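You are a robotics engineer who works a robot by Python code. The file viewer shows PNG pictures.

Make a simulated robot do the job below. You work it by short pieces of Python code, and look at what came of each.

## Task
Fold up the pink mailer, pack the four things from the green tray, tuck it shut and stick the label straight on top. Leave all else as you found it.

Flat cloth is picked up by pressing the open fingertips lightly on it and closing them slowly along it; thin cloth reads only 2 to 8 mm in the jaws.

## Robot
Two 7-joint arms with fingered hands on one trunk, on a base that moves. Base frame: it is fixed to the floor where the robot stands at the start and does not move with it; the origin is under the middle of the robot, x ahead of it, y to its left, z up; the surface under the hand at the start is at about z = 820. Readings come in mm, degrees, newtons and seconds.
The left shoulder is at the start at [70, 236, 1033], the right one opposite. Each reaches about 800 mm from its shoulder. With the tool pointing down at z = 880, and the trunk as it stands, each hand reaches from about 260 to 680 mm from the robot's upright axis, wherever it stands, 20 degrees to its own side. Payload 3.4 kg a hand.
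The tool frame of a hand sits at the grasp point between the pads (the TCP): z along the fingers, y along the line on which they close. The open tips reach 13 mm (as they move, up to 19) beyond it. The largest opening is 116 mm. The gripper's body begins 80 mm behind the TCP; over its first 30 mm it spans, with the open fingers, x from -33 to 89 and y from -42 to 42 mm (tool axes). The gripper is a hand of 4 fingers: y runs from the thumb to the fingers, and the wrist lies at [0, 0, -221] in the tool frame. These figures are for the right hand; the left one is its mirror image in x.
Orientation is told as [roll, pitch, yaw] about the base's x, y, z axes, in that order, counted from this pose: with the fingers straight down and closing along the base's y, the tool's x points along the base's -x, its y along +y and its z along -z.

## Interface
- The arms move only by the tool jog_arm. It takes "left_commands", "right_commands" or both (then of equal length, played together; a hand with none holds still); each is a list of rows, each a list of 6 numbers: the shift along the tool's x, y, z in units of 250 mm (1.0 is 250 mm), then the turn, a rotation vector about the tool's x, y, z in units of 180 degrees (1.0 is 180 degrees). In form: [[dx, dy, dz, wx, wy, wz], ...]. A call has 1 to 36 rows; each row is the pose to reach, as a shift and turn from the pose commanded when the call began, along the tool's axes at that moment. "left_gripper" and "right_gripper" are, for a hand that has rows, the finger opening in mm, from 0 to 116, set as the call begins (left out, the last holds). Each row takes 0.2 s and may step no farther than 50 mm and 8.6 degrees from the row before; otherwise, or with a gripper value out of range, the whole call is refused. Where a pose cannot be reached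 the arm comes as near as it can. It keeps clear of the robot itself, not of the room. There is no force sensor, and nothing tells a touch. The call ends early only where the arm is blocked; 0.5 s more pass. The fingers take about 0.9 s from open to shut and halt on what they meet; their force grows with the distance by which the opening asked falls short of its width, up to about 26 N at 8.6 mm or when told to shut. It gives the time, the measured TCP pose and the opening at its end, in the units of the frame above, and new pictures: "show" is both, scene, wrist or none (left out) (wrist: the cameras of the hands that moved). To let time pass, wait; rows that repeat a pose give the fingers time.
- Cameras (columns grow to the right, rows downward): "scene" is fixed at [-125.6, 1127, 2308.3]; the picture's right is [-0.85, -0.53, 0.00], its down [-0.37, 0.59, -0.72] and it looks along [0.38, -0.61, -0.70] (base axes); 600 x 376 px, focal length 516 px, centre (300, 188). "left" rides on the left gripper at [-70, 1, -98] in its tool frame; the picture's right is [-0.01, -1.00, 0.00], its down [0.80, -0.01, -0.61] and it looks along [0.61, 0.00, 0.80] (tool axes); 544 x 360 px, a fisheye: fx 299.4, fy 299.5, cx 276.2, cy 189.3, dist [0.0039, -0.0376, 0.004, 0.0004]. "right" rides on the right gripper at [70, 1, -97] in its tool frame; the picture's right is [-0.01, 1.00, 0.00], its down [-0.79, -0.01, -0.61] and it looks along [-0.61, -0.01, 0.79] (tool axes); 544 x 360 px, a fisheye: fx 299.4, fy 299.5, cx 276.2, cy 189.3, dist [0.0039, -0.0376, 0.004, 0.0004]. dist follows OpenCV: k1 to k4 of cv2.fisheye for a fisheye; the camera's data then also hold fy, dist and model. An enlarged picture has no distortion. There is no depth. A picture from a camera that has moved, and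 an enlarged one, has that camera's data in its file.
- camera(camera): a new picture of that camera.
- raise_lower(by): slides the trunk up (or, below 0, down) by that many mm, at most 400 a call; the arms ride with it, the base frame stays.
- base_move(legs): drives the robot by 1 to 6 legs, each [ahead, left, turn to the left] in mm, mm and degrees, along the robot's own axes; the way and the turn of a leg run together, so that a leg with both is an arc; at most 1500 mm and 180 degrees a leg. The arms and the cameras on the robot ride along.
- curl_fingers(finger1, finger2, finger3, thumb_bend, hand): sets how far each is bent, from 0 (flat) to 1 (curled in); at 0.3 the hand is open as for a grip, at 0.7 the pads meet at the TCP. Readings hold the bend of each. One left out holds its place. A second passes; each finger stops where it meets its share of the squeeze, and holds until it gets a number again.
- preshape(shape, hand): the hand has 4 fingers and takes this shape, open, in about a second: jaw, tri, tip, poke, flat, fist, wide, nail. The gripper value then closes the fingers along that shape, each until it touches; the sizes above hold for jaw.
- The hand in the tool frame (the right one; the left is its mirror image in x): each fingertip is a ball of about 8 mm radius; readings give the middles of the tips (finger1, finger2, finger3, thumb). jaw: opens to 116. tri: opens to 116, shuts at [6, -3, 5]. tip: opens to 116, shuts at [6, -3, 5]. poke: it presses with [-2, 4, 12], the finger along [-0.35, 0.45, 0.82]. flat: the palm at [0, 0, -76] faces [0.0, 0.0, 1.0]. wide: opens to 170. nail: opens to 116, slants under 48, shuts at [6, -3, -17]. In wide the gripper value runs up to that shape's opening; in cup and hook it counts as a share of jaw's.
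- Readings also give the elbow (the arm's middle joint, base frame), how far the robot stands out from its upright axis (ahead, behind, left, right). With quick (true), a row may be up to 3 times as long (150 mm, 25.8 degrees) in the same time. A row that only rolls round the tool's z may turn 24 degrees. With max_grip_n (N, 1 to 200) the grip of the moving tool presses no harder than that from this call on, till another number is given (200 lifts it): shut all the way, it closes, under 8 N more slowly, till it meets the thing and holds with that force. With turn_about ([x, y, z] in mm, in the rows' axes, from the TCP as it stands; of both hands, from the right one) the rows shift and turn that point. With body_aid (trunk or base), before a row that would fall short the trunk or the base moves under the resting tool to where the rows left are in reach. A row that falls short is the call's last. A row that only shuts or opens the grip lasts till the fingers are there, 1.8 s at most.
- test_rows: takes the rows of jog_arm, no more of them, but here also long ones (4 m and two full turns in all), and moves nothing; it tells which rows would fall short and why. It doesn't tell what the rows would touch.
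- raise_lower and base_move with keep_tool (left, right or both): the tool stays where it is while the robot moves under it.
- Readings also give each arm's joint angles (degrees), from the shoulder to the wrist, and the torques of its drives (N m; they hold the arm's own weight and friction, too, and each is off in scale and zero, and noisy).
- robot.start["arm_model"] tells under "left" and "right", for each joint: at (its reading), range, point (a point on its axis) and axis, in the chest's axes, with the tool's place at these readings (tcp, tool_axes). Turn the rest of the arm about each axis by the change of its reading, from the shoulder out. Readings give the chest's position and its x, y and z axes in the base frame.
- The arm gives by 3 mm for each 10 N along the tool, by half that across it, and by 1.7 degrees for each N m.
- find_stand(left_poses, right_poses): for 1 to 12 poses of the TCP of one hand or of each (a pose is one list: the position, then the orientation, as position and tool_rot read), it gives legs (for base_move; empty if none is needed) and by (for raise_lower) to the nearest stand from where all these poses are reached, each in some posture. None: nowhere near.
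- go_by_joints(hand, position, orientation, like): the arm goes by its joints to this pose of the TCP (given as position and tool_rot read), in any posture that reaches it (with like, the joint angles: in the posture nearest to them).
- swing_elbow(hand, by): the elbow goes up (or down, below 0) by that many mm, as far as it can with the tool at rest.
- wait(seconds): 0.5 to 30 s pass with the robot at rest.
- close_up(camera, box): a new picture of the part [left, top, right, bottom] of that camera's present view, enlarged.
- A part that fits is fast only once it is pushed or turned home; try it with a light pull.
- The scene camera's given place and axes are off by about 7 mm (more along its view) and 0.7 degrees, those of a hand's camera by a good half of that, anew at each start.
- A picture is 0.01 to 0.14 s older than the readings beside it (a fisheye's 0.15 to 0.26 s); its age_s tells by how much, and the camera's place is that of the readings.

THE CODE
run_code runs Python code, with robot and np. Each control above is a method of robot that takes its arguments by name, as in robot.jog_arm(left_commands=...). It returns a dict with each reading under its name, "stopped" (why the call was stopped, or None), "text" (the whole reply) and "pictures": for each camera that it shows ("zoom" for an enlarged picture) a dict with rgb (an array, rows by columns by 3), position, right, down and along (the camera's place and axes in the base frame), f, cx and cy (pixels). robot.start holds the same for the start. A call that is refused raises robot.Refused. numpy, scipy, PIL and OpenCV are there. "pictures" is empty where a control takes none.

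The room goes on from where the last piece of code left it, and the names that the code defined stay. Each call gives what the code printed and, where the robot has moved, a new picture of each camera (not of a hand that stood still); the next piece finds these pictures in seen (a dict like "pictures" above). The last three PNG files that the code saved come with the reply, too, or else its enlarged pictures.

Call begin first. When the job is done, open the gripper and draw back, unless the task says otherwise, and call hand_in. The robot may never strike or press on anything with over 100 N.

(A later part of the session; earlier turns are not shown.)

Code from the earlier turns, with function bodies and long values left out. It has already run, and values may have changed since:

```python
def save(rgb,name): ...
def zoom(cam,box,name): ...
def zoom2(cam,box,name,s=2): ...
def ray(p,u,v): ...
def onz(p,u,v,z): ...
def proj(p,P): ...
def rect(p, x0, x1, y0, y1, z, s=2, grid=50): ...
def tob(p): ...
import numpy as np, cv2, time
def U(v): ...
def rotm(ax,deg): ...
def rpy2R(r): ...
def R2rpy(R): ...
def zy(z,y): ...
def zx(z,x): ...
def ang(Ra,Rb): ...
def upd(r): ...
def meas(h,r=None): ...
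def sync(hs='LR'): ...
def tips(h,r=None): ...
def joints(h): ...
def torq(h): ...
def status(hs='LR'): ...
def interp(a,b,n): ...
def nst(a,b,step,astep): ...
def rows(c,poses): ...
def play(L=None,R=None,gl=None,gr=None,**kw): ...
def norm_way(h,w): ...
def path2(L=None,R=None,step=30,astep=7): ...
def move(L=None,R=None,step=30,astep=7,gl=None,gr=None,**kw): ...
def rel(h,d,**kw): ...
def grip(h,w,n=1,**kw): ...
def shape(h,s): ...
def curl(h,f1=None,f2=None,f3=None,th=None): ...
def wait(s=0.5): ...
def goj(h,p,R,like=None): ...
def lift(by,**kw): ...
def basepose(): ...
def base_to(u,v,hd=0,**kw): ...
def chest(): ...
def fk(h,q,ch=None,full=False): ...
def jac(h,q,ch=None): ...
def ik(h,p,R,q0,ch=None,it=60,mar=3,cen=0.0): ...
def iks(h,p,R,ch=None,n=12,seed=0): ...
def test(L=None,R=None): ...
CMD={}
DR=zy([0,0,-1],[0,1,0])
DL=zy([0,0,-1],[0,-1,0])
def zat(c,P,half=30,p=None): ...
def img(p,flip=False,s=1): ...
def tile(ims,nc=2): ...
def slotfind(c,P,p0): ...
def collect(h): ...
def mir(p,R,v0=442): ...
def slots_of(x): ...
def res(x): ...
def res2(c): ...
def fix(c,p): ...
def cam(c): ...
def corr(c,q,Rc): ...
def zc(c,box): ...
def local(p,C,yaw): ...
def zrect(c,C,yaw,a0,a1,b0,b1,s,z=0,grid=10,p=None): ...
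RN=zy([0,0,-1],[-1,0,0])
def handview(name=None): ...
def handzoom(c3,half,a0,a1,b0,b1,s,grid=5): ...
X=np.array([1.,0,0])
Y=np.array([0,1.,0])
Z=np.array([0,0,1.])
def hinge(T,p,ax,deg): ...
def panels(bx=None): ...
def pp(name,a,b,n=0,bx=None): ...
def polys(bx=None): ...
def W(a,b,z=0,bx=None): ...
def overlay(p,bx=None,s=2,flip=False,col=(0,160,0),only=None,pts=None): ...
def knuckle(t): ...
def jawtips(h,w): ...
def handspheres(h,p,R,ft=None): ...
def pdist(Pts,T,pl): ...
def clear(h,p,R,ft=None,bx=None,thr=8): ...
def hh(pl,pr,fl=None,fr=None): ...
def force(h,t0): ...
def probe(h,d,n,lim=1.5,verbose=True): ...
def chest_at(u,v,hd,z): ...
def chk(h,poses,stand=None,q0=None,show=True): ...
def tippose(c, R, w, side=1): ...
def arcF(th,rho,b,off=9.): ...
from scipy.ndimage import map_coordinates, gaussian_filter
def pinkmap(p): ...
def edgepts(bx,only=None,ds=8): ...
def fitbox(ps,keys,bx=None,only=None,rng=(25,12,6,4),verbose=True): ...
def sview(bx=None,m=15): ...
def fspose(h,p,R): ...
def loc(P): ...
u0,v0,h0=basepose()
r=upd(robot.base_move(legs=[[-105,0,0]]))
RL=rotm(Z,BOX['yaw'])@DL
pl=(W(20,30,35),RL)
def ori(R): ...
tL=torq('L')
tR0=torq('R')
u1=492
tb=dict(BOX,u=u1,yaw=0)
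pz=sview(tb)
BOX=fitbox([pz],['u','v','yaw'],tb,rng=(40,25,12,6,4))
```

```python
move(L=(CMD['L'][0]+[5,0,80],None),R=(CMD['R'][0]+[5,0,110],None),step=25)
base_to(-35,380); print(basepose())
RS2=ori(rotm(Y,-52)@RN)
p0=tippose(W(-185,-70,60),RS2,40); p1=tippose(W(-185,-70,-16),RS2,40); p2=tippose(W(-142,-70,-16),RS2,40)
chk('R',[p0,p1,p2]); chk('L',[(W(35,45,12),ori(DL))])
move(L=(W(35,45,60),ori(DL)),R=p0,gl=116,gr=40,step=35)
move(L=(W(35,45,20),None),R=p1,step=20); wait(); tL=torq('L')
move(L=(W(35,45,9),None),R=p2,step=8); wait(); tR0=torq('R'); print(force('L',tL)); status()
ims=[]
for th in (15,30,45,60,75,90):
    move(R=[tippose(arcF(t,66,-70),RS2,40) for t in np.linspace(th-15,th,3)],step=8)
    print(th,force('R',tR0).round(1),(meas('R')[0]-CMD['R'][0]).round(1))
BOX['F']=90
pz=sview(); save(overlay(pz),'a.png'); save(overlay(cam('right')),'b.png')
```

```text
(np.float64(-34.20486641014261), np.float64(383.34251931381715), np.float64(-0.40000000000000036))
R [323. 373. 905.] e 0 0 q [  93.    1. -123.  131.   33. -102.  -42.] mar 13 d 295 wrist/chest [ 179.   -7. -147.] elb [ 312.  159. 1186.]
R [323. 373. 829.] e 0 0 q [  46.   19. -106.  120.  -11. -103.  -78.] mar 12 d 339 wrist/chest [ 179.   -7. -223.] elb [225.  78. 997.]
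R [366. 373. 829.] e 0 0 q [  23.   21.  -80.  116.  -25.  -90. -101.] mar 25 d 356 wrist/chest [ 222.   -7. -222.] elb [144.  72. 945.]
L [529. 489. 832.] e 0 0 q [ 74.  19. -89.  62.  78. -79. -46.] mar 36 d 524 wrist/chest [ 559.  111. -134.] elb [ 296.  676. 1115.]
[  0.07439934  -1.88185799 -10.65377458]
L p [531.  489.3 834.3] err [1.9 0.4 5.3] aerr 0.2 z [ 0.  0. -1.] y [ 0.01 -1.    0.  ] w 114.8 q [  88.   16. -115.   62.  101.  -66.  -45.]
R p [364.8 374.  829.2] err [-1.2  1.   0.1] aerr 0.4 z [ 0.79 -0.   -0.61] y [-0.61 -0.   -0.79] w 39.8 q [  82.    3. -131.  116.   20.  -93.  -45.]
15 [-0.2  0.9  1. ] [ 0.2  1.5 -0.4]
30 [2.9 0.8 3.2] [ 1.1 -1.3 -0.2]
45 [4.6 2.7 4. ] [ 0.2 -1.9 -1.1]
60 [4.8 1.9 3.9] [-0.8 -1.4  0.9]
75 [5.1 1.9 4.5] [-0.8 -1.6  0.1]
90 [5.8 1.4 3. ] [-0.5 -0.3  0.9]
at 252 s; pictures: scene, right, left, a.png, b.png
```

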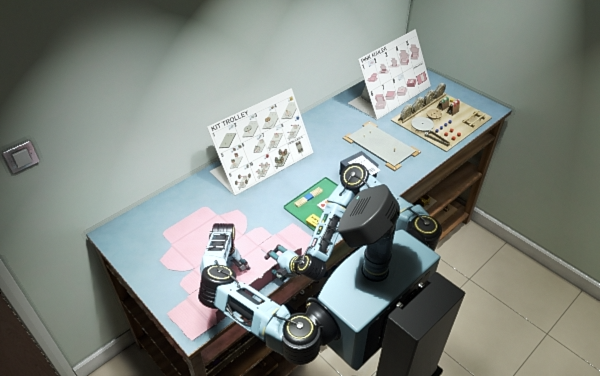

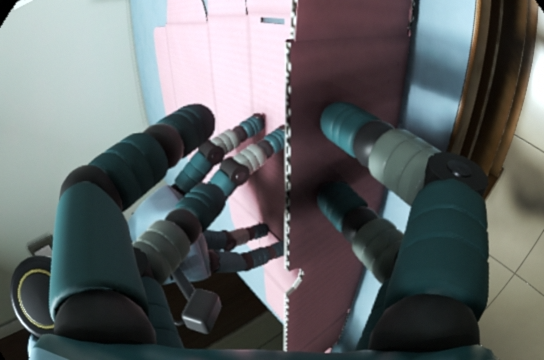

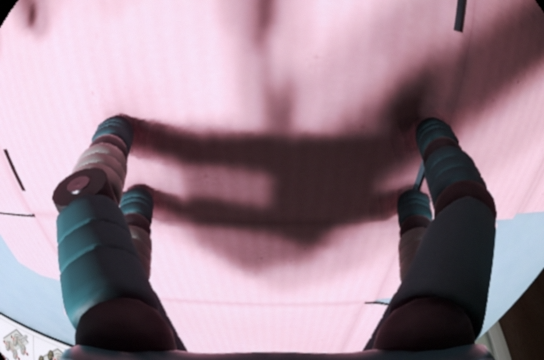

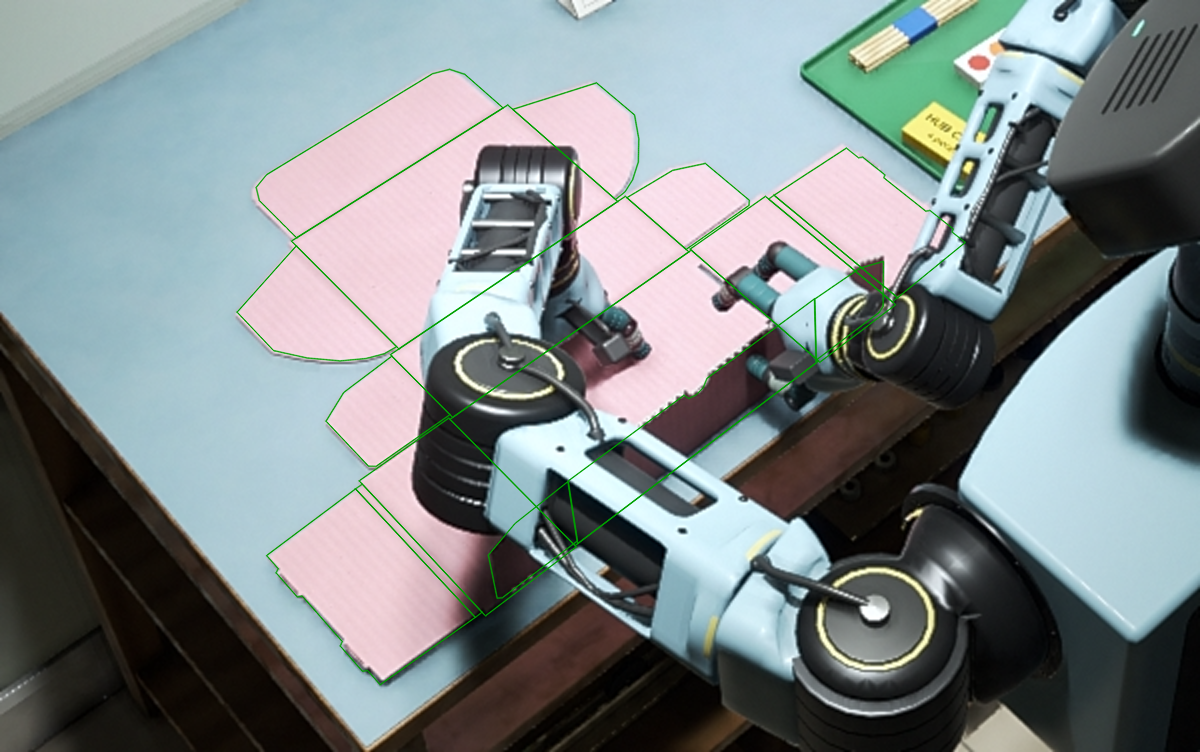

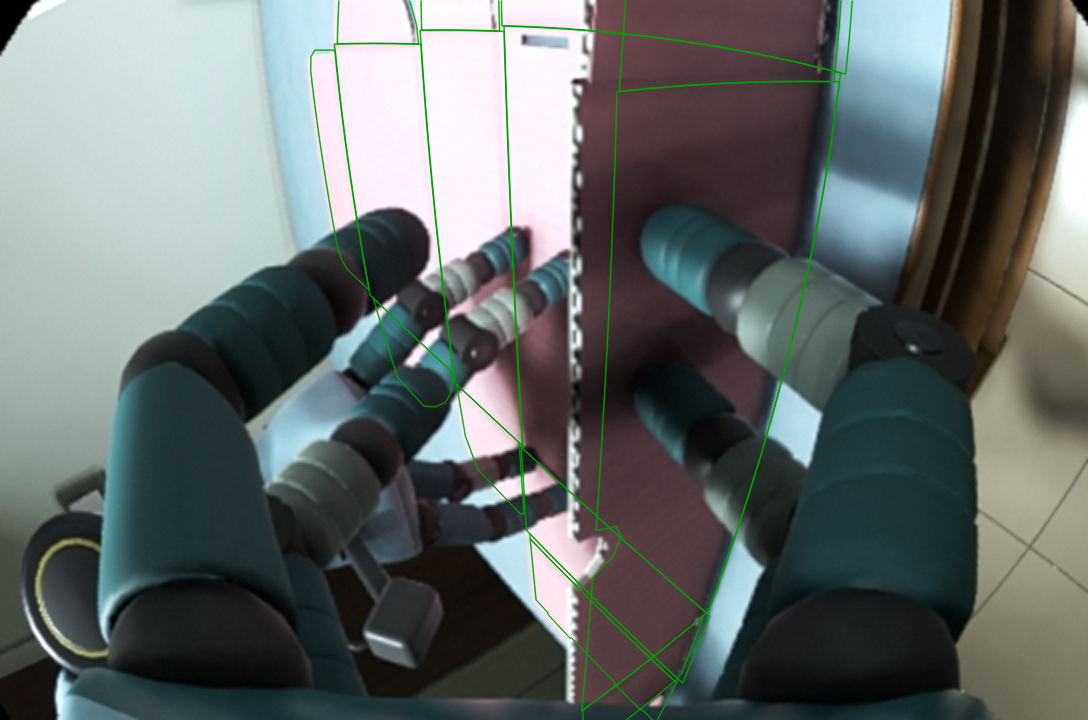

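```python
lib4=r'''
FREE={'F':[1,2,3,4,5,6],'eFl':[1,2,3,4],'eFr':[1,2,3,4],'eBl':[1,2,3,4],'eBr':[1,2,3,4]}
def gradimg(p):
    im=np.log(gaussian_filter(np.asarray(p['rgb']).astype(float),(1.0,1.0,0))+25)
    return np.gradient(im,axis=1),np.gradient(im,axis=0)
def escore(ps,G,bx,names):
    PL=polys(bx); tot=0
    for p,(gx,gy) in zip(ps,G):
        H,Wd=gx.shape[:2]
        for k in names:
            Q=PL[k]
            for i in FREE.get(k,range(len(Q))):
                A,Bq=Q[i],Q[(i+1)%len(Q)]; n=max(2,int(np.linalg.norm(Bq-A)/3)); D=np.linspace(A,Bq,n+1); uv=proj(p,D)
                t=np.diff(uv,axis=0); t/=np.linalg.norm(t,axis=1,keepdims=True)+1e-9; c=np.round((uv[1:]+uv[:-1])/2).astype(int)
                ok=(c[:,0]>=0)&(c[:,0]<Wd)&(c[:,1]>=0)&(c[:,1]<H); c=c[ok]; t=t[ok]
                g=gx[c[:,1],c[:,0]]*t[:,1:2]-gy[c[:,1],c[:,0]]*t[:,0:1]; g2=gx[c[:,1],c[:,0]]*t[:,0:1]+gy[c[:,1],c[:,0]]*t[:,1:2]
                tot+=np.clip(np.linalg.norm(g,axis=1)-np.linalg.norm(g2,axis=1),0,0.12).sum()
    return tot
def scan(ps,key,lo,hi,names=None,st=1.,bx=None):
    bx=bx or BOX; G=[gradimg(p) for p in ps]; xs=np.arange(lo,hi+1e-6,st)
    s=gaussian_filter(np.array([escore(ps,G,dict(bx,**{key:x}),names or [key]) for x in xs]),1.0); i=s.argmax()
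    print('scan',key,xs[i],'peak %.1f med %.1f'%(s[i],np.median(s))); return float(xs[i])
def refine(ps,keys,names,bx=None,rg=None):
    bx=dict(bx or BOX); G=[gradimg(p) for p in ps]
    for it in range(2):
        for k in keys:
            r=(rg or {}).get(k,{'u':5,'v':5,'yaw':2}.get(k,8))/(1+it); xs=bx.get(k,0)+np.linspace(-r,r,17)
            s=gaussian_filter(np.array([escore(ps,G,dict(bx,**{k:x}),names) for x in xs]),0.8); bx[k]=round(float(xs[s.argmax()]),2)
    print('refine',{k:bx[k] for k in keys}); return bx
'''
open('lib4.py','w').write(lib4); exec(lib4)
pz=sview(); BOX=fitbox([pz],['u','v','yaw']); pr=cam('right'); print(scan([pr,pz],'F',60,110,['F','eFl','eFr']))
move(R=[tippose(arcF(t,66,-70),RS2,40) for t in np.linspace(85,30,8)],step=8); wait(1)
pz=sview(); pr=cam('right'); BOX['F']=scan([pr,pz],'F',20,100,['F','eFl','eFr'])
save(overlay(pz),'a.png'); save(overlay(pr),'b.png')
wait(5); print(scan([cam('right'),sview()],'F',20,100,['F','eFl','eFr']))
```

```text
fit {'u': 496.98, 'v': 442.89, 'yaw': 1.11} n 209 med 0.16 inl 0.95
scan F 92.0 peak 12.0 med 5.5
92.0
scan F 52.0 peak 14.5 med 5.4
scan F 53.0 peak 14.4 med 5.4
53.0
at 261 s; pictures: scene, right, a.png, b.png
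```

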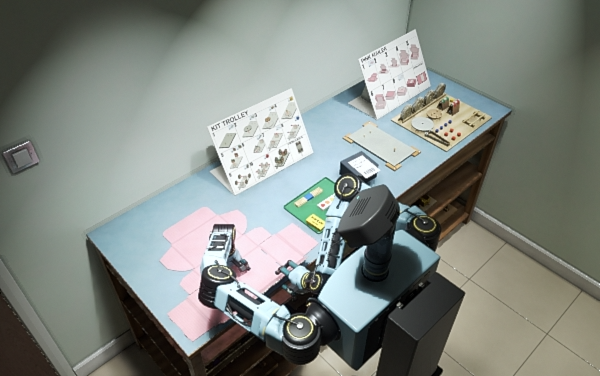

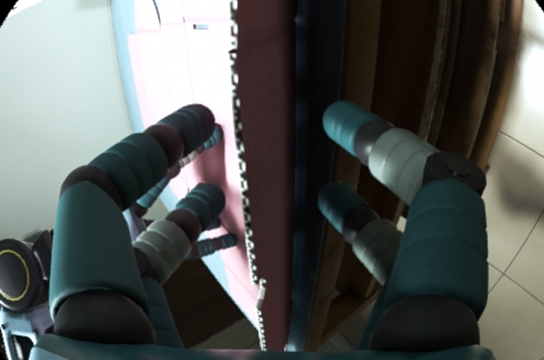

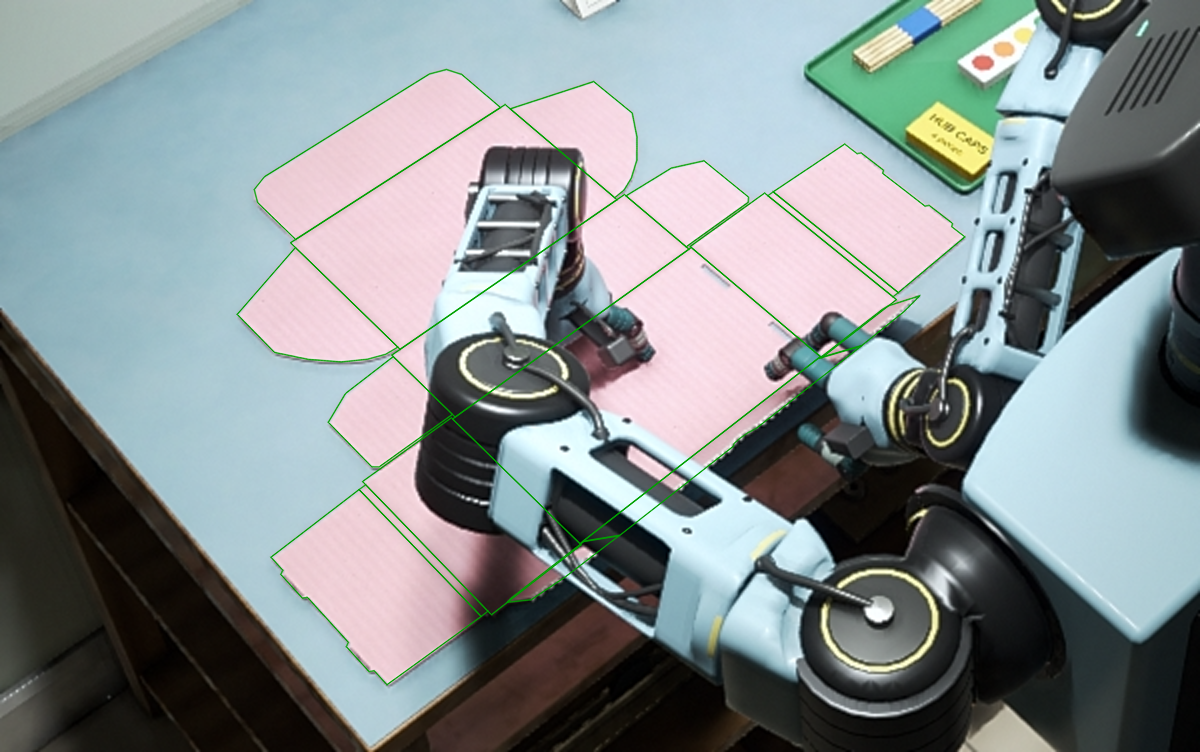

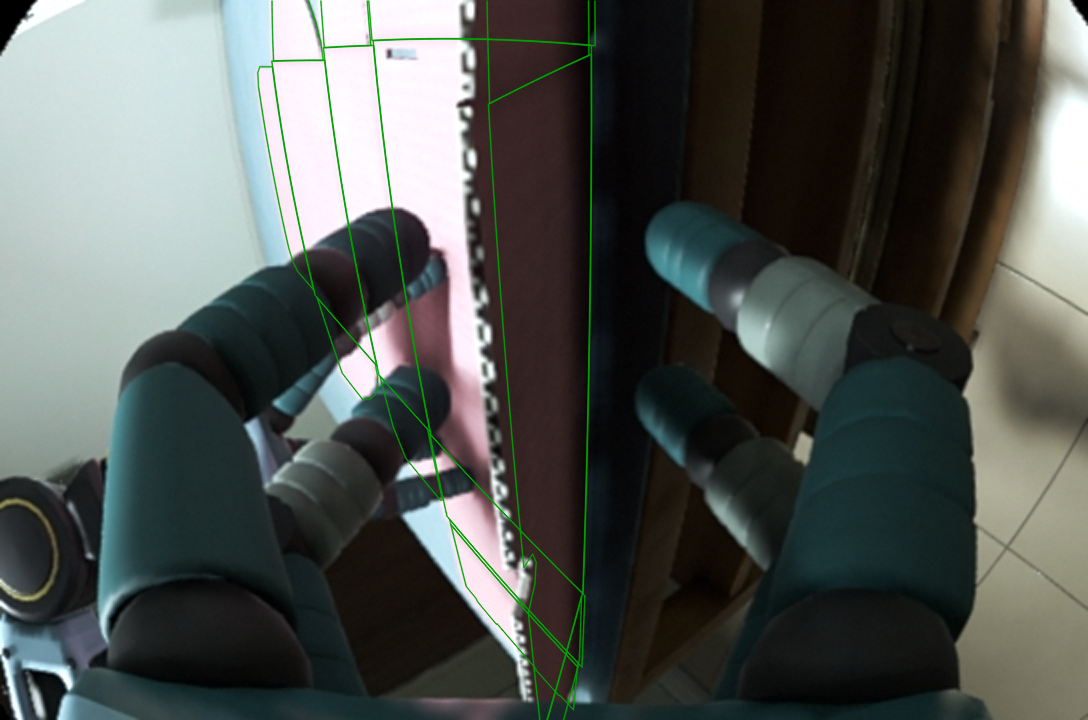

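```python
def foldF(th,back):
    move(R=[tippose(arcF(t,66,-70),RS2,40) for t in np.arange(back,th+0.1,5)],step=8); wait(0.5)
    print('F',force('R',tR0).round(1)); pz=sview(); pr=cam('right'); a=scan([pr,pz],'F',th-20,th+20,['F','eFl','eFr'])
    save(overlay(pr,dict(BOX,F=a)),'c.png')
    move(R=[tippose(arcF(t,66,-70),RS2,40) for t in np.arange(th,back-0.1,-5)],step=8); wait(1)
    pz=sview(); pr=cam('right'); BOX['F']=scan([pr,pz],'F',back,th,['F','eFl','eFr'])
    save(overlay(pz),'a.png'); save(overlay(pr),'b.png')
foldF(130,55)
```

```text
F [ 5.7  0.2 -2.1]
scan F 150.0 peak 7.1 med 4.5
scan F 93.0 peak 16.3 med 4.0
at 271 s; pictures: scene, right, c.png, a.png, b.png
```

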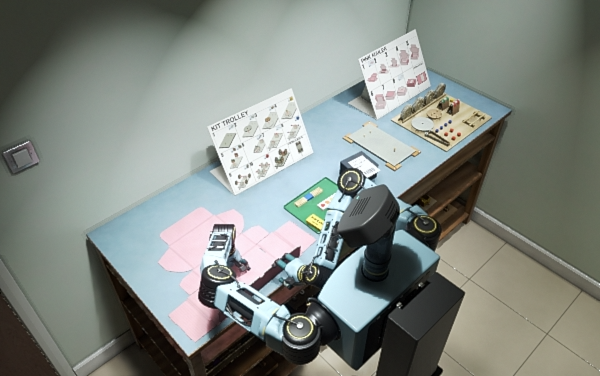

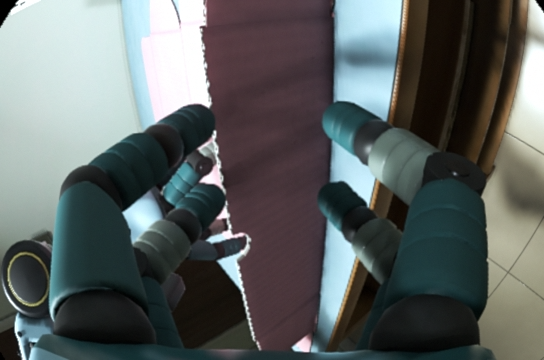

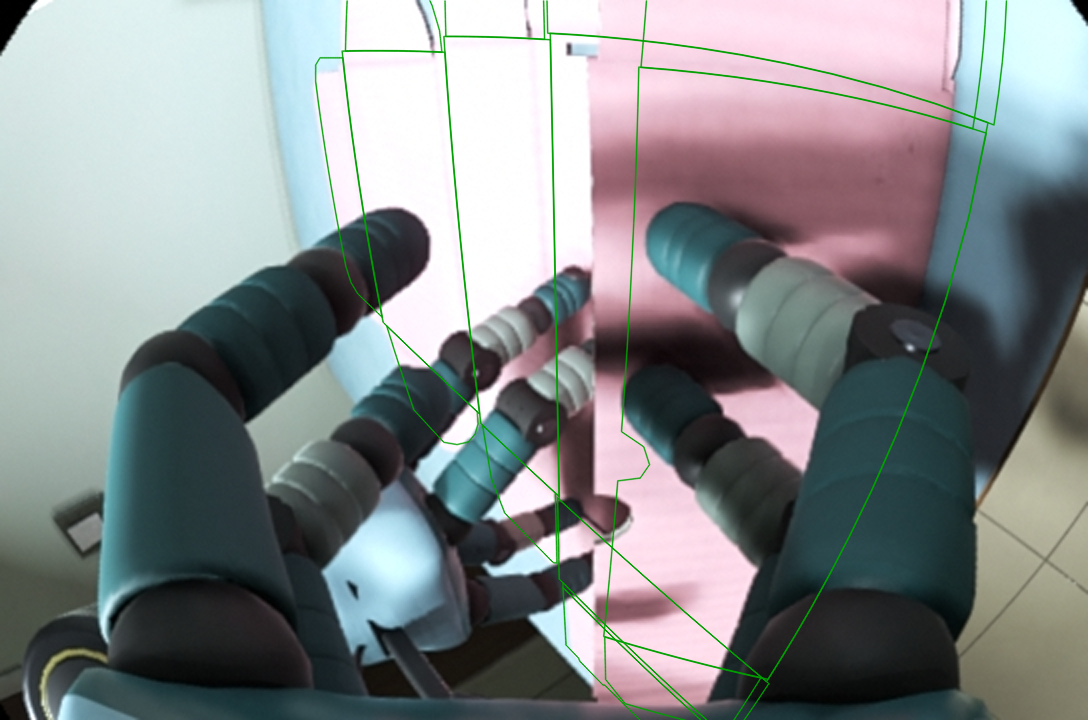

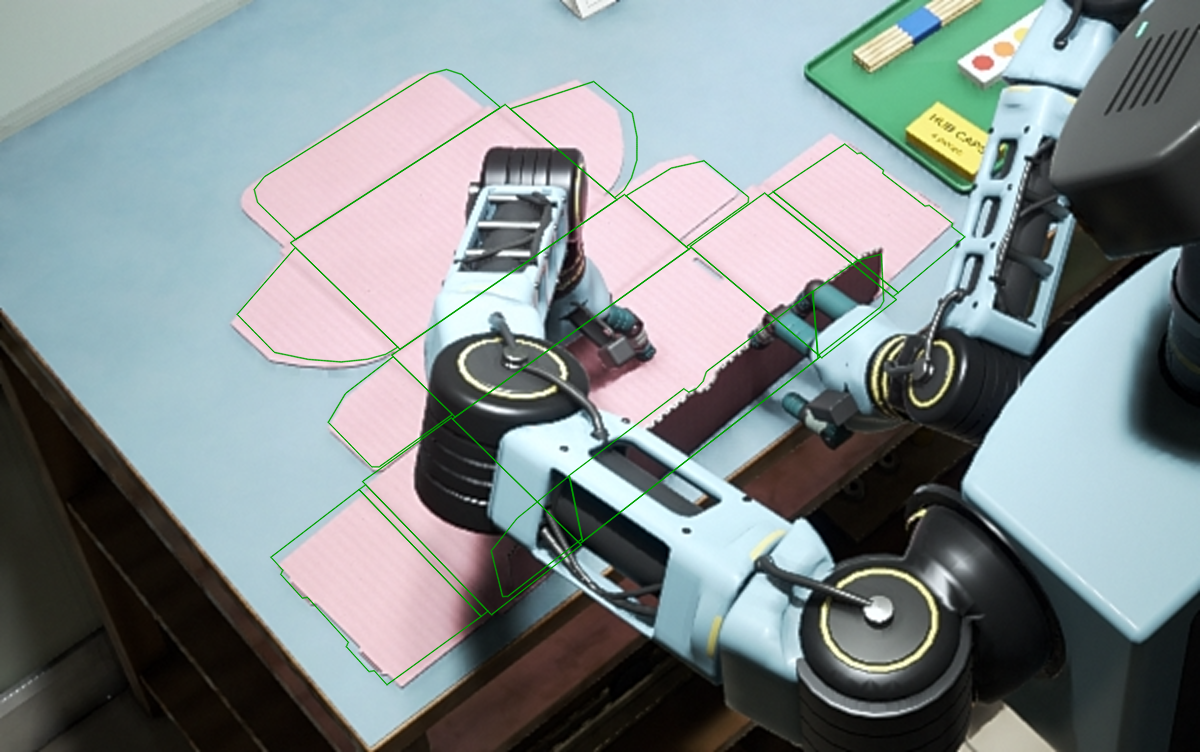

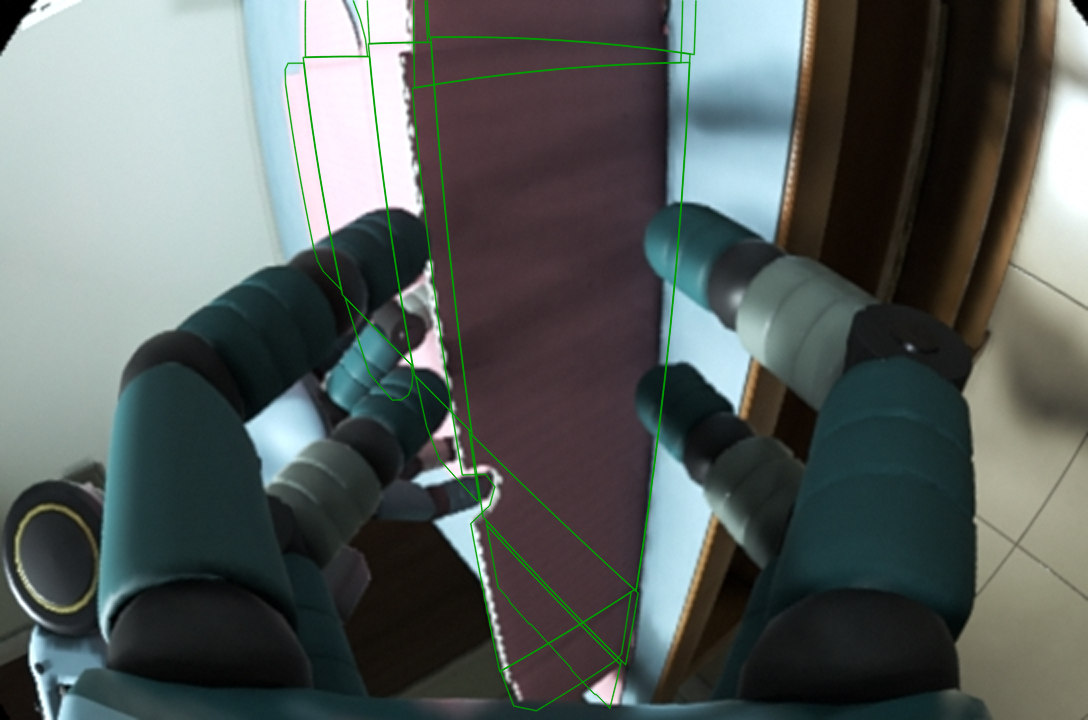

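```python
rel('R',[0,0,12]); rel('R',[-10,0,60],step=20)
rel('L',[0,0,60],step=20)
move(R=([440,150,930],rotm(Z,90)@rotm(Y,-20)@DR),L=([450,760,1000],DL),step=40); wait(); status()
pz=sview(); BOX=fitbox([pz],['u','v','yaw'],only=['Sl','Sr','Il','Ir','eBl','eBr','dl','dr','tuck'])
pr=cam('right'); BOX['F']=scan([pr,pz],'F',60,110,['F','eFl','eFr'])
save(overlay(pz),'a.png'); save(overlay(zat('right',W(-76,-118,40),90,pr),flip=True),'b.png')
```

```text
L p [ 451.2  759.6 1002.4] err [ 1.2 -0.4  2.4] aerr 0.1 z [ 0. -0. -1.] y [-0. -1.  0.] w 116.2 q [ 114.   68. -115.   94.   99.  -87.  -66.]
R p [441.4 147.5 931.5] err [ 1.4 -2.5  1.5] aerr 0.4 z [-0.    0.34 -0.94] y [-1.  0.  0.] w 39.9 q [ 101.   62. -113.  101.  110.  -65. -148.]
fit {'u': 501.23, 'v': 439.74, 'yaw': 3.73} n 172 med 0.09 inl 0.94
scan F 85.0 peak 29.2 med 6.4
at 277 s; pictures: scene, right, left, a.png, b.png
```

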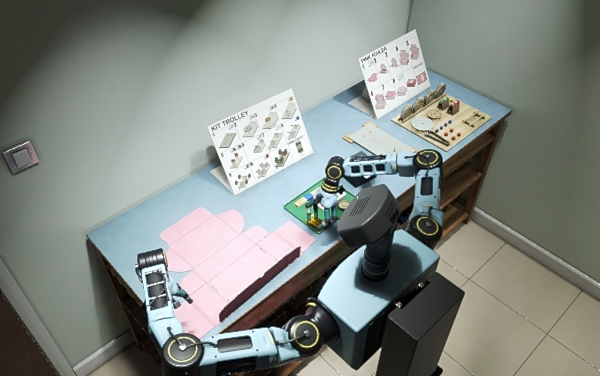

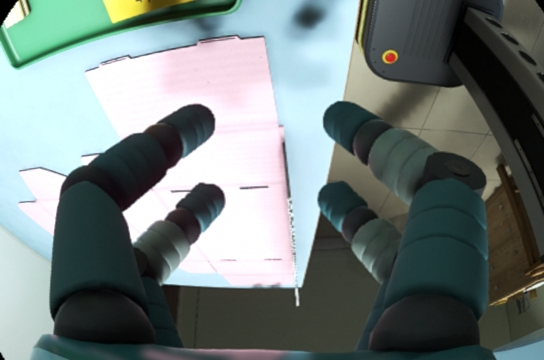

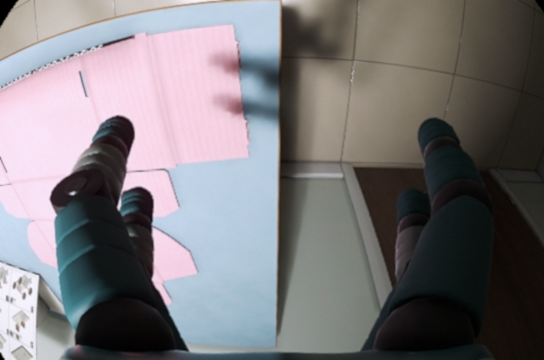

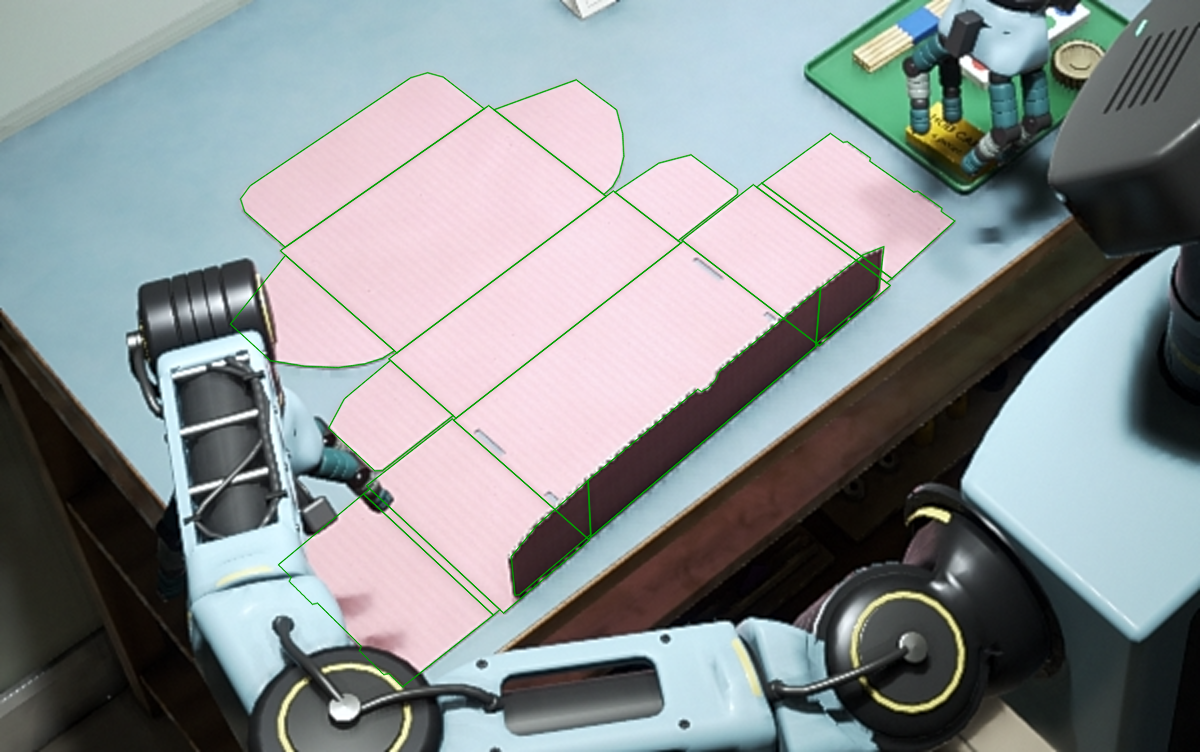

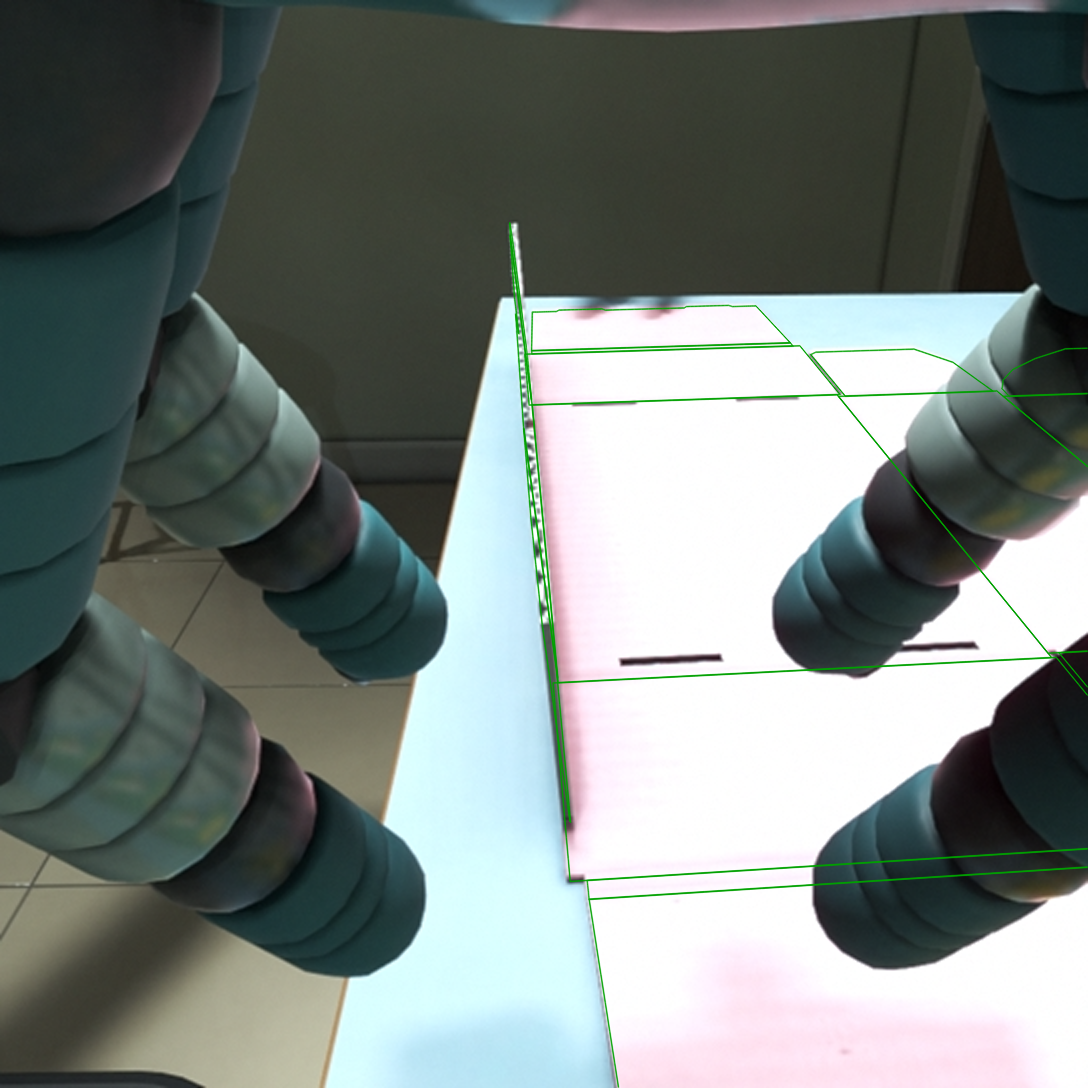

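```python
def pinchF(bx,up=0):
    return pp('F',-76.5-55,0,0,bx)+[0,0,5+up], rotm(Z,bx['yaw']-90)@DR
move(R=([440,250,1000],DR),step=40)
base_to(60,500); print(basepose())
tb=dict(BOX,u=575,v=520,yaw=90)
def between(b0,b1,n): return [dict(b0,**{k:b0[k]+(b1[k]-b0[k])*f for k in('u','v','yaw')}) for f in np.linspace(0,1,n+1)[1:]]
chk('R',[pinchF(BOX,60),pinchF(BOX)]+[pinchF(b) for b in between(BOX,tb,3)])
move(R=pinchF(BOX,80),gr=40,step=40); move(R=pinchF(BOX),step=15); wait(); status()
print(clear('R',*meas('R')))
save(overlay(cam('right'),pts=tips('R')),'a.png')
```

```text
(np.float64(63.04768209348723), np.float64(506.3441120252497), np.float64(-0.10000000000000142))
R [420. 434. 941.] e 0 0 q [  95.   34. -100.  121.   89.  -81.   83.] mar 23 d 335 wrist/chest [356. -69. -30.] elb [ 372.  137. 1208.]
R [420. 434. 881.] e 0 0 q [ 81.  34. -98. 118.  77. -82.  82.] mar 26 d 346 wrist/chest [356. -69. -90.] elb [ 370.  138. 1151.]
R [457. 423. 881.] e 0 0 q [ 81.  34. -96. 112.  78. -82.  46.] mar 32 d 373 wrist/chest [393. -81. -90.] elb [ 368.  135. 1150.]
R [511. 422. 881.] e 0 0 q [ 80.  30. -94.  99.  80. -82.   8.] mar 33 d 420 wrist/chest [447. -81. -90.] elb [ 377.  153. 1149.]
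R [575. 439. 881.] e 0 0 q [ 80.  20. -92.  78.  82. -83. -32.] mar 32 d 484 wrist/chest [511. -64. -90.] elb [ 393.  198. 1145.]
L p [ 545.9  883.2 1002.4] err [-1.7 -1.   0.5] aerr 0.3 z [ 0. -0. -1.] y [-0.01 -1.   -0.  ] w 116.2 q [ 116.   68. -117.   94.   99.  -87.  -66.]
R p [418.3 433.4 881. ] err [-1.8 -1.   0.4] aerr 0.2 z [ 0. -0. -1.] y [1.   0.06 0.  ] w 39.9 q [ 114.   20. -130.  119.   97.  -52.   84.]
[]
at 288 s; pictures: scene, right, left, a.png
```

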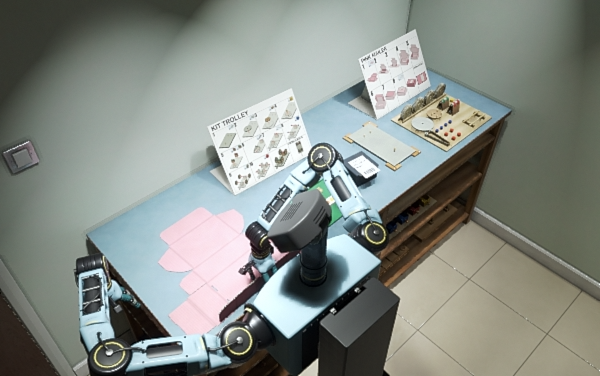

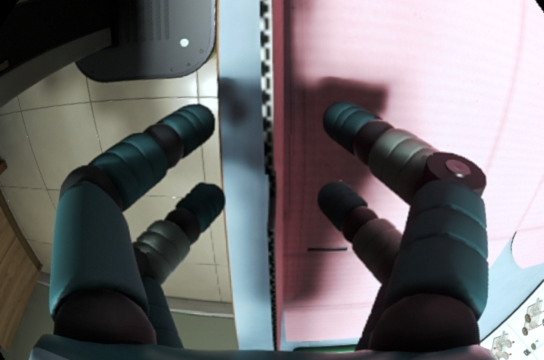

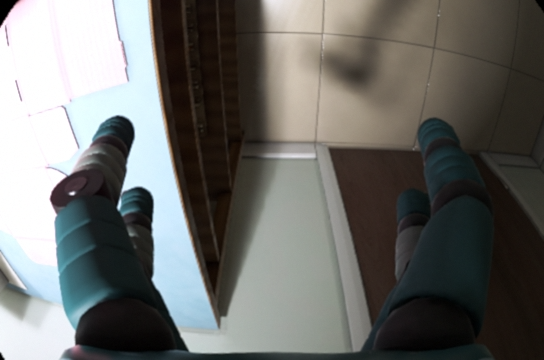

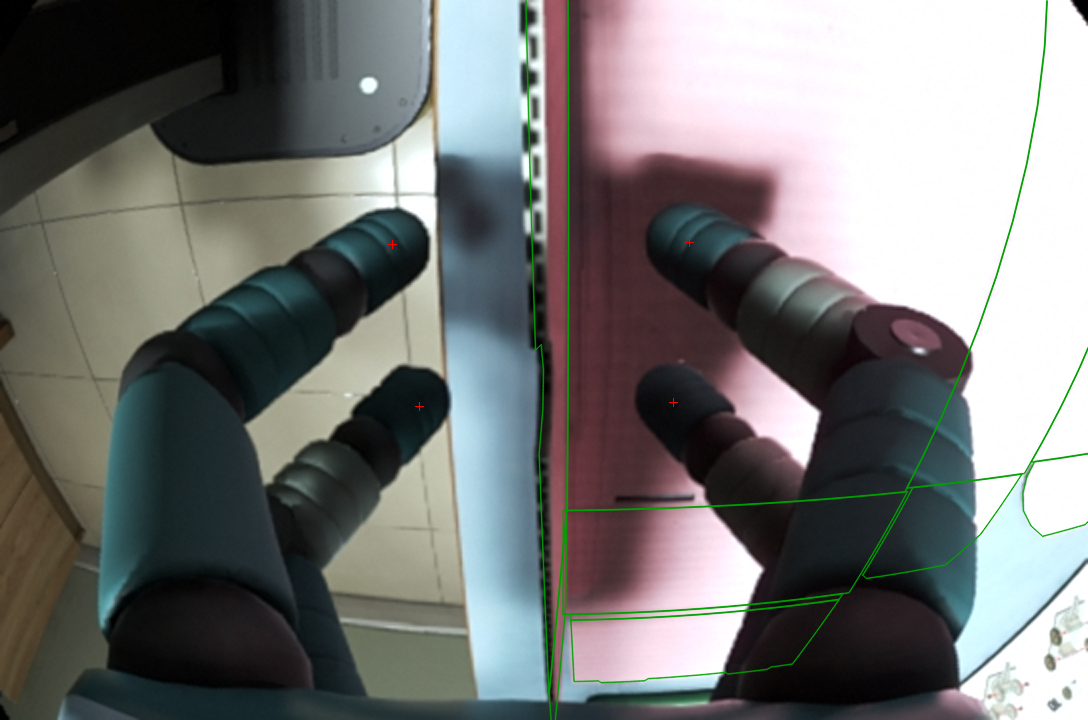

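```python
for b in between(BOX,tb,6):
    P=np.concatenate(list(polys(b).values())); print(round(b['yaw']),'vmin',P[:,1].min().round(),'card',np.linalg.norm(P[:,:2]-[838,227],axis=1).min().round(),'umin',P[:,0].min().round())
grip('R',0,3,max_grip_n=12); wait(); status('R')
move(R=[pinchF(b,2) for b in between(BOX,tb,18)],step=8,astep=2.5); wait(); status('R')
grip('R',40,4,max_grip_n=200); rel('R',[0,0,70],step=20)
pz=sview(tb); BOX=fitbox([pz],['u','v','yaw'],tb,only=['Sl','Sr','Il','Ir','eBl','eBr','dl','dr','tuck']); save(overlay(pz),'a.png')
```

```text
18 vmin 157.0 card 135.0 umin 357.0
32 vmin 185.0 card 104.0 umin 311.0
47 vmin 231.0 card 101.0 umin 279.0
61 vmin 292.0 card 95.0 umin 264.0
76 vmin 366.0 card 140.0 umin 266.0
90 vmin 437.0 card 223.0 umin 284.0
R p [418.7 433.8 881.4] err [-1.4 -0.7  0.8] aerr 0.1 z [ 0.  0. -1.] y [1.   0.07 0.  ] w 0.0 q [ 114.   20. -130.  119.   97.  -52.   84.]
R p [573.8 438.3 885.6] err [-1.2 -0.4  3. ] aerr 0.3 z [ 0.01  0.   -1.  ] y [0. 1. 0.] w 0.0 q [  99.   16. -119.   80.  104.  -66.  -32.]
fit {'u': 577.08, 'v': 519.02, 'yaw': 88.62} n 78 med 0.06 inl 0.94
at 302 s; pictures: scene, right, a.png
```

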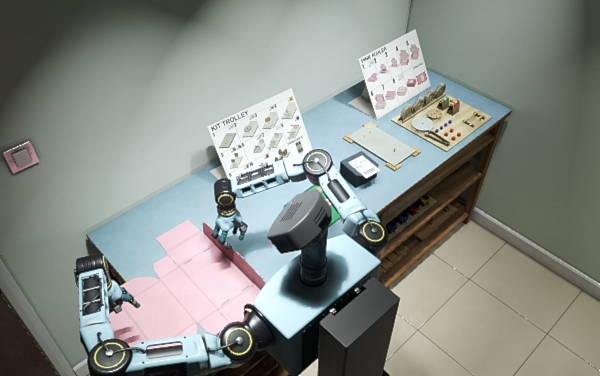

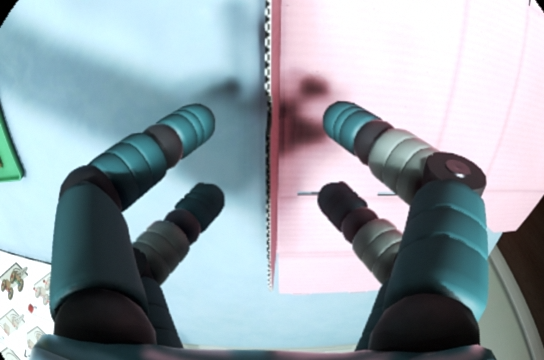

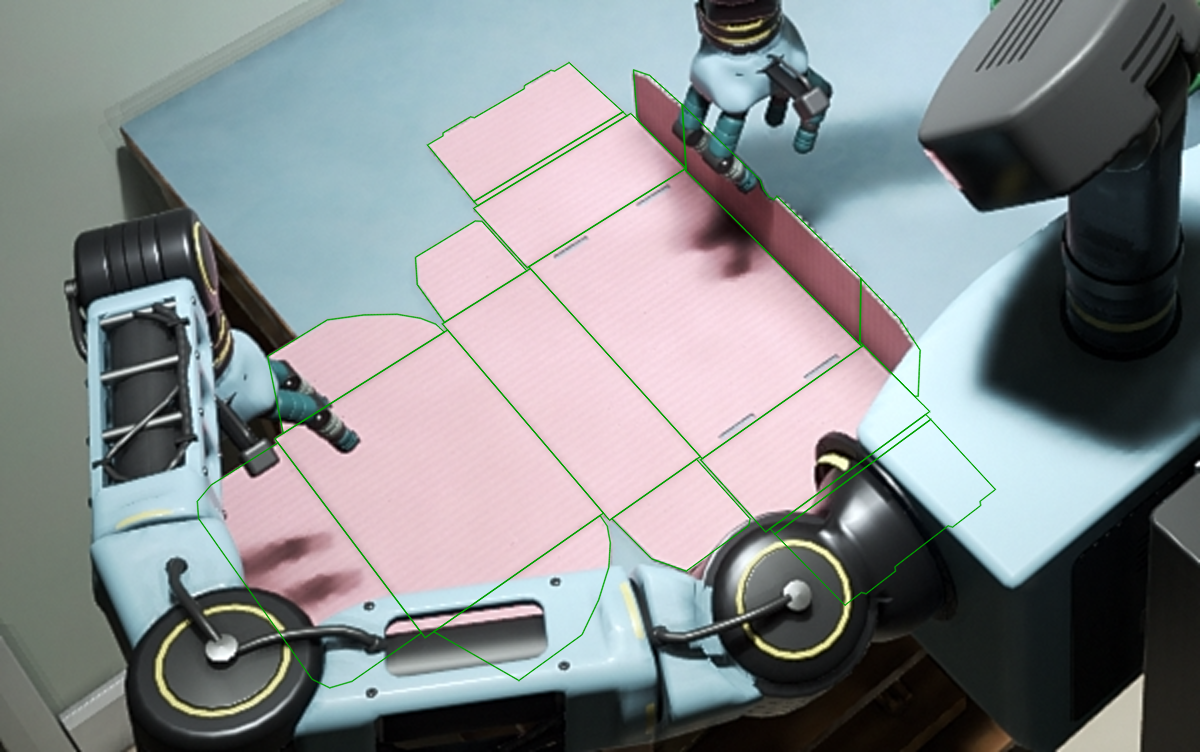

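```python
def Lh(pitch): return rotm(Z,BOX['yaw']-90)@rotm(X,-(90-pitch))@DL
def Rh(pitch): return rotm(Z,BOX['yaw']-90)@rotm(X,(90-pitch))@DR
print(Lh(0)[:,2],Lh(20)[:,2],Rh(20)[:,2])
def cpose(c,R): return np.array(c,float)-R[:,2]*5,R     # closed jaw: middle of the tips at c
def touch_angle(h,pose,key,names,lo,hi,ft=0,bx=None):
    S,r,N=handspheres(h,pose[0],pose[1],ft)
    for th in np.arange(hi,lo-1,-1.):
        Pn=panels(dict(bx or BOX,**{key:th}))
        for k in names:
            d=pdist(S,*Pn[k])-r
            if d.min()<0: return th,k,N[d.argmin()]
hold=(W(-25,0,7),ori(rotm(Z,-90)@RN) ); hold=(W(-25,0,7),rotm(Z,BOX['yaw']-90)@RN)
way=[(410,0,100,0),(410,0,-65,0),(275,0,-65,0),(275,0,0,0),(275,0,62,0),(220,0,62,0),(170,0,62,5),(130,0,62,10),(100,0,62,15),(87,0,62,20),(76,0,62,25)]
PL=[cpose(W(a,b,z),Lh(pt)) for a,b,z,pt in way]
st=(80,670,0,1050)
chk('L',PL,st); chk('R',[hold],st)
for w,p in zip(way[3:],PL[3:]):
    t=touch_angle('L',p,'B',['B','lid','tuck'],0,140); print(w,t,clear('R',*hold,116,dict(BOX,B=t[0]),25),clear('L',*p,0,dict(BOX,B=t[0]),10))
```

```text
[-0.02408322 -0.99970996 -0.        ] [-0.02263082 -0.93942007 -0.34202014] [ 0.02263082  0.93942007 -0.34202014]
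L [587. 934. 920.] e 0 0 q [  37.   40.   -9.   61.  129. -103.  -81.] mar 12 d 527 wrist/chest [ 512.  485. -130.] elb [ 299. 1075.  897.]
L [587. 934. 755.] e 9 1 q [  44.   29.  -13.   22.  112. -112. -113.] mar 3 d 577 wrist/chest [ 503.  483. -286.] elb [ 337. 1030.  895.]
L [584. 799. 755.] e 0 0 q [  29.   21.  -13.   52.  114.  -94. -101.] mar 21 d 544 wrist/chest [ 509.  350. -295.] elb [297. 995. 838.]
L [584. 799. 820.] e 0 0 q [ 26.  24. -11.  68. 117. -91. -88.] mar 24 d 511 wrist/chest [ 509.  350. -230.] elb [ 285. 1011.  838.]
L [584. 799. 882.] e 0 0 q [ 27.  26.  -9.  77. 118. -89. -78.] mar 26 d 487 wrist/chest [ 509.  350. -168.] elb [ 287. 1021.  844.]
L [582. 744. 882.] e 0 0 q [ 27.  21. -13.  81. 114. -83. -76.] mar 32 d 475 wrist/chest [ 508.  295. -168.] elb [289. 998. 834.]
L [581. 694. 882.] e 0 0 q [ 29.  20. -19.  85. 108. -76. -71.] mar 39 d 464 wrist/chest [ 507.  244. -148.] elb [298. 990. 837.]
L [580. 654. 883.] e 0 0 q [ 33.  19. -26.  87. 103. -71. -66.] mar 42 d 458 wrist/chest [ 506.  202. -129.] elb [312. 984. 845.]
L [580. 624. 883.] e 0 0 q [ 38.  19. -33.  88. 100. -68. -60.] mar 42 d 456 wrist/chest [ 505.  168. -109.] elb [328. 980. 858.]
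L [579. 611. 884.] e 0 0 q [ 42.  20. -38.  88.  97. -66. -55.] mar 43 d 454 wrist/chest [504. 149. -91.] elb [342. 982. 872.]
L [579. 600. 884.] e 0 0 q [ 48.  21. -44.  88.  95. -66. -50.] mar 44 d 454 wrist/chest [504. 130. -72.] elb [356. 982. 889.]
R [576. 494. 827.] e 0 0 q [  93.   42.  -95.   95.   92.  -88. -126.] mar 27 d 433 wrist/chest [ 497. -176.   -2.] elb [ 370.  270. 1060.]
(275, 0, 0, 0) (np.float64(11.0), 'tuck', 'dist0') ['base-tip0 -8', 'F-cam 16', 'table-tip0 -6'] ['lid-dist0 2', 'tuck-dist0 -1', 'table-wrist -55']
(275, 0, 62, 0) (np.float64(24.0), 'tuck', 'dist0') ['base-tip0 -8', 'F-cam 16', 'table-tip0 -6'] ['lid-dist0 3', 'tuck-dist0 -4', 'table-wrist 7']
(220, 0, 62, 0) (np.float64(31.0), 'lid', 'dist0') ['base-tip0 -8', 'F-cam 16', 'table-tip0 -6'] ['lid-dist0 -1', 'table-wrist 7']
(170, 0, 62, 5) (np.float64(41.0), 'lid', 'dist0') ['base-tip0 -8', 'F-cam 16', 'table-tip0 -6'] ['lid-dist0 -3']
(130, 0, 62, 10) (np.float64(58.0), 'B', 'tip0') ['base-tip0 -8', 'F-cam 16', 'table-tip0 -6'] ['B-tip0 -0', 'lid-tip0 -1']
(100, 0, 62, 15) (np.float64(79.0), 'B', 'tip1') ['base-tip0 -8', 'F-cam 16', 'table-tip0 -6'] ['B-tip1 -1', 'lid-dist0 3']
(87, 0, 62, 20) (np.float64(91.0), 'B', 'tip0') ['base-tip0 -8', 'F-cam 16', 'table-tip0 -6'] ['B-tip0 -0', 'lid-dist0 6']
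(76, 0, 62, 25) (np.float64(100.0), 'B', 'tip1') ['base-tip0 -8', 'F-cam 16', 'lid-wrist 5', 'tuck-wrist 5', 'table-tip0 -6'] ['B-tip1 -1', 'lid-dist1 6']
at 302 s; pictures: none, as the robot has not moved
```

```python
move(R=([540,400,1080],RN),L=([500,900,1100],DL),gl=0,gr=116,step=40)
base_to(80,665); lift(1050-chest()[0][2]); print(basepose(),chest()[0]); status()
hold=(W(-30,0,7),rotm(Z,BOX['yaw']-90)@RN)
Yw=rotm(Z,25)
PL=[cpose(W(415,10,110),Yw@Lh(25)),cpose(W(415,10,-50),Yw@Lh(20)),cpose(W(380,5,-65),Yw@Lh(0)),cpose(W(275,0,-65),Lh(0))]
chk('L',PL)
print([clear('L',*p,0,thr=10) for p in path2(L=PL)['L'][-22::2]])
move(R=(hold[0]+[0,0,110],hold[1]),L=PL[0],step=35); 
move(R=(hold[0]+[0,0,13],hold[1]),step=20); wait(); tR0=torq('R')
move(R=hold,step=4); wait(); print(force('R',tR0)); status()
```

```text
(np.float64(77.68665570071362), np.float64(662.2359349401381), np.float64(-0.20000000000000107)) [  79.84757548  665.72454866 1052.6       ]
L p [ 513.4 1062.1  955.9] err [0. 0. 0.] aerr 0.0 z [ 0. -0. -1.] y [-0. -1.  0.] w 0.2 q [ 125.   75. -108.  100.  101. -104.  -66.]
R p [554.7 564.4 938.7] err [0. 0. 0.] aerr 0.0 z [ 0.  0. -1.] y [-1. -0. -0.] w 115.3 q [ 114.   31. -101.   93.  111.  -90. -120.]
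L [575. 938. 932.] e 0 0 q [ 66.  86. -70. 101. 149. -54. -75.] mar 15 d 413 wrist/chest [414. 457. -26.] elb [ 195. 1171. 1044.]
L [575. 938. 772.] e 0 0 q [  4.  45.  -0.  86. 114. -71. -82.] mar 44 d 461 wrist/chest [ 412.  464. -204.] elb [ 189. 1095.  863.]
L [579. 904. 755.] e 0 0 q [  7.  22.  12.  73. 111. -83. -95.] mar 32 d 499 wrist/chest [ 411.  442. -296.] elb [ 206. 1010.  807.]
L [584. 799. 755.] e 0 0 q [  29.   21.  -13.   51.  114.  -95. -102.] mar 20 d 546 wrist/chest [ 510.  356. -296.] elb [298. 991. 841.]
[[], [], [], [], [], [], ['table-dist2 -26'], ['table-dist2 -81'], ['table-dist2 -102'], ['table-wrist -120'], ['table-wrist -120']]
[ -1.13593875   0.97945406 -15.13515225]
L p [573.3 937.6 931.6] err [-1.9 -0.7 -0.5] aerr 0.1 z [ 0.36 -0.83 -0.42] y [ 0.17 -0.39  0.91] w 0.2 q [ 103.   86. -107.  102.  152.  -53.  -76.]
R p [576.8 487.7 833.1] err [ 0.5 -1.3  6.1] aerr 0.2 z [ 0.  0. -1.] y [-1.    0.02  0.  ] w 116.1 q [ 105.   41. -108.   95.  101.  -81. -128.]
at 316 s; pictures: scene, right, left
```

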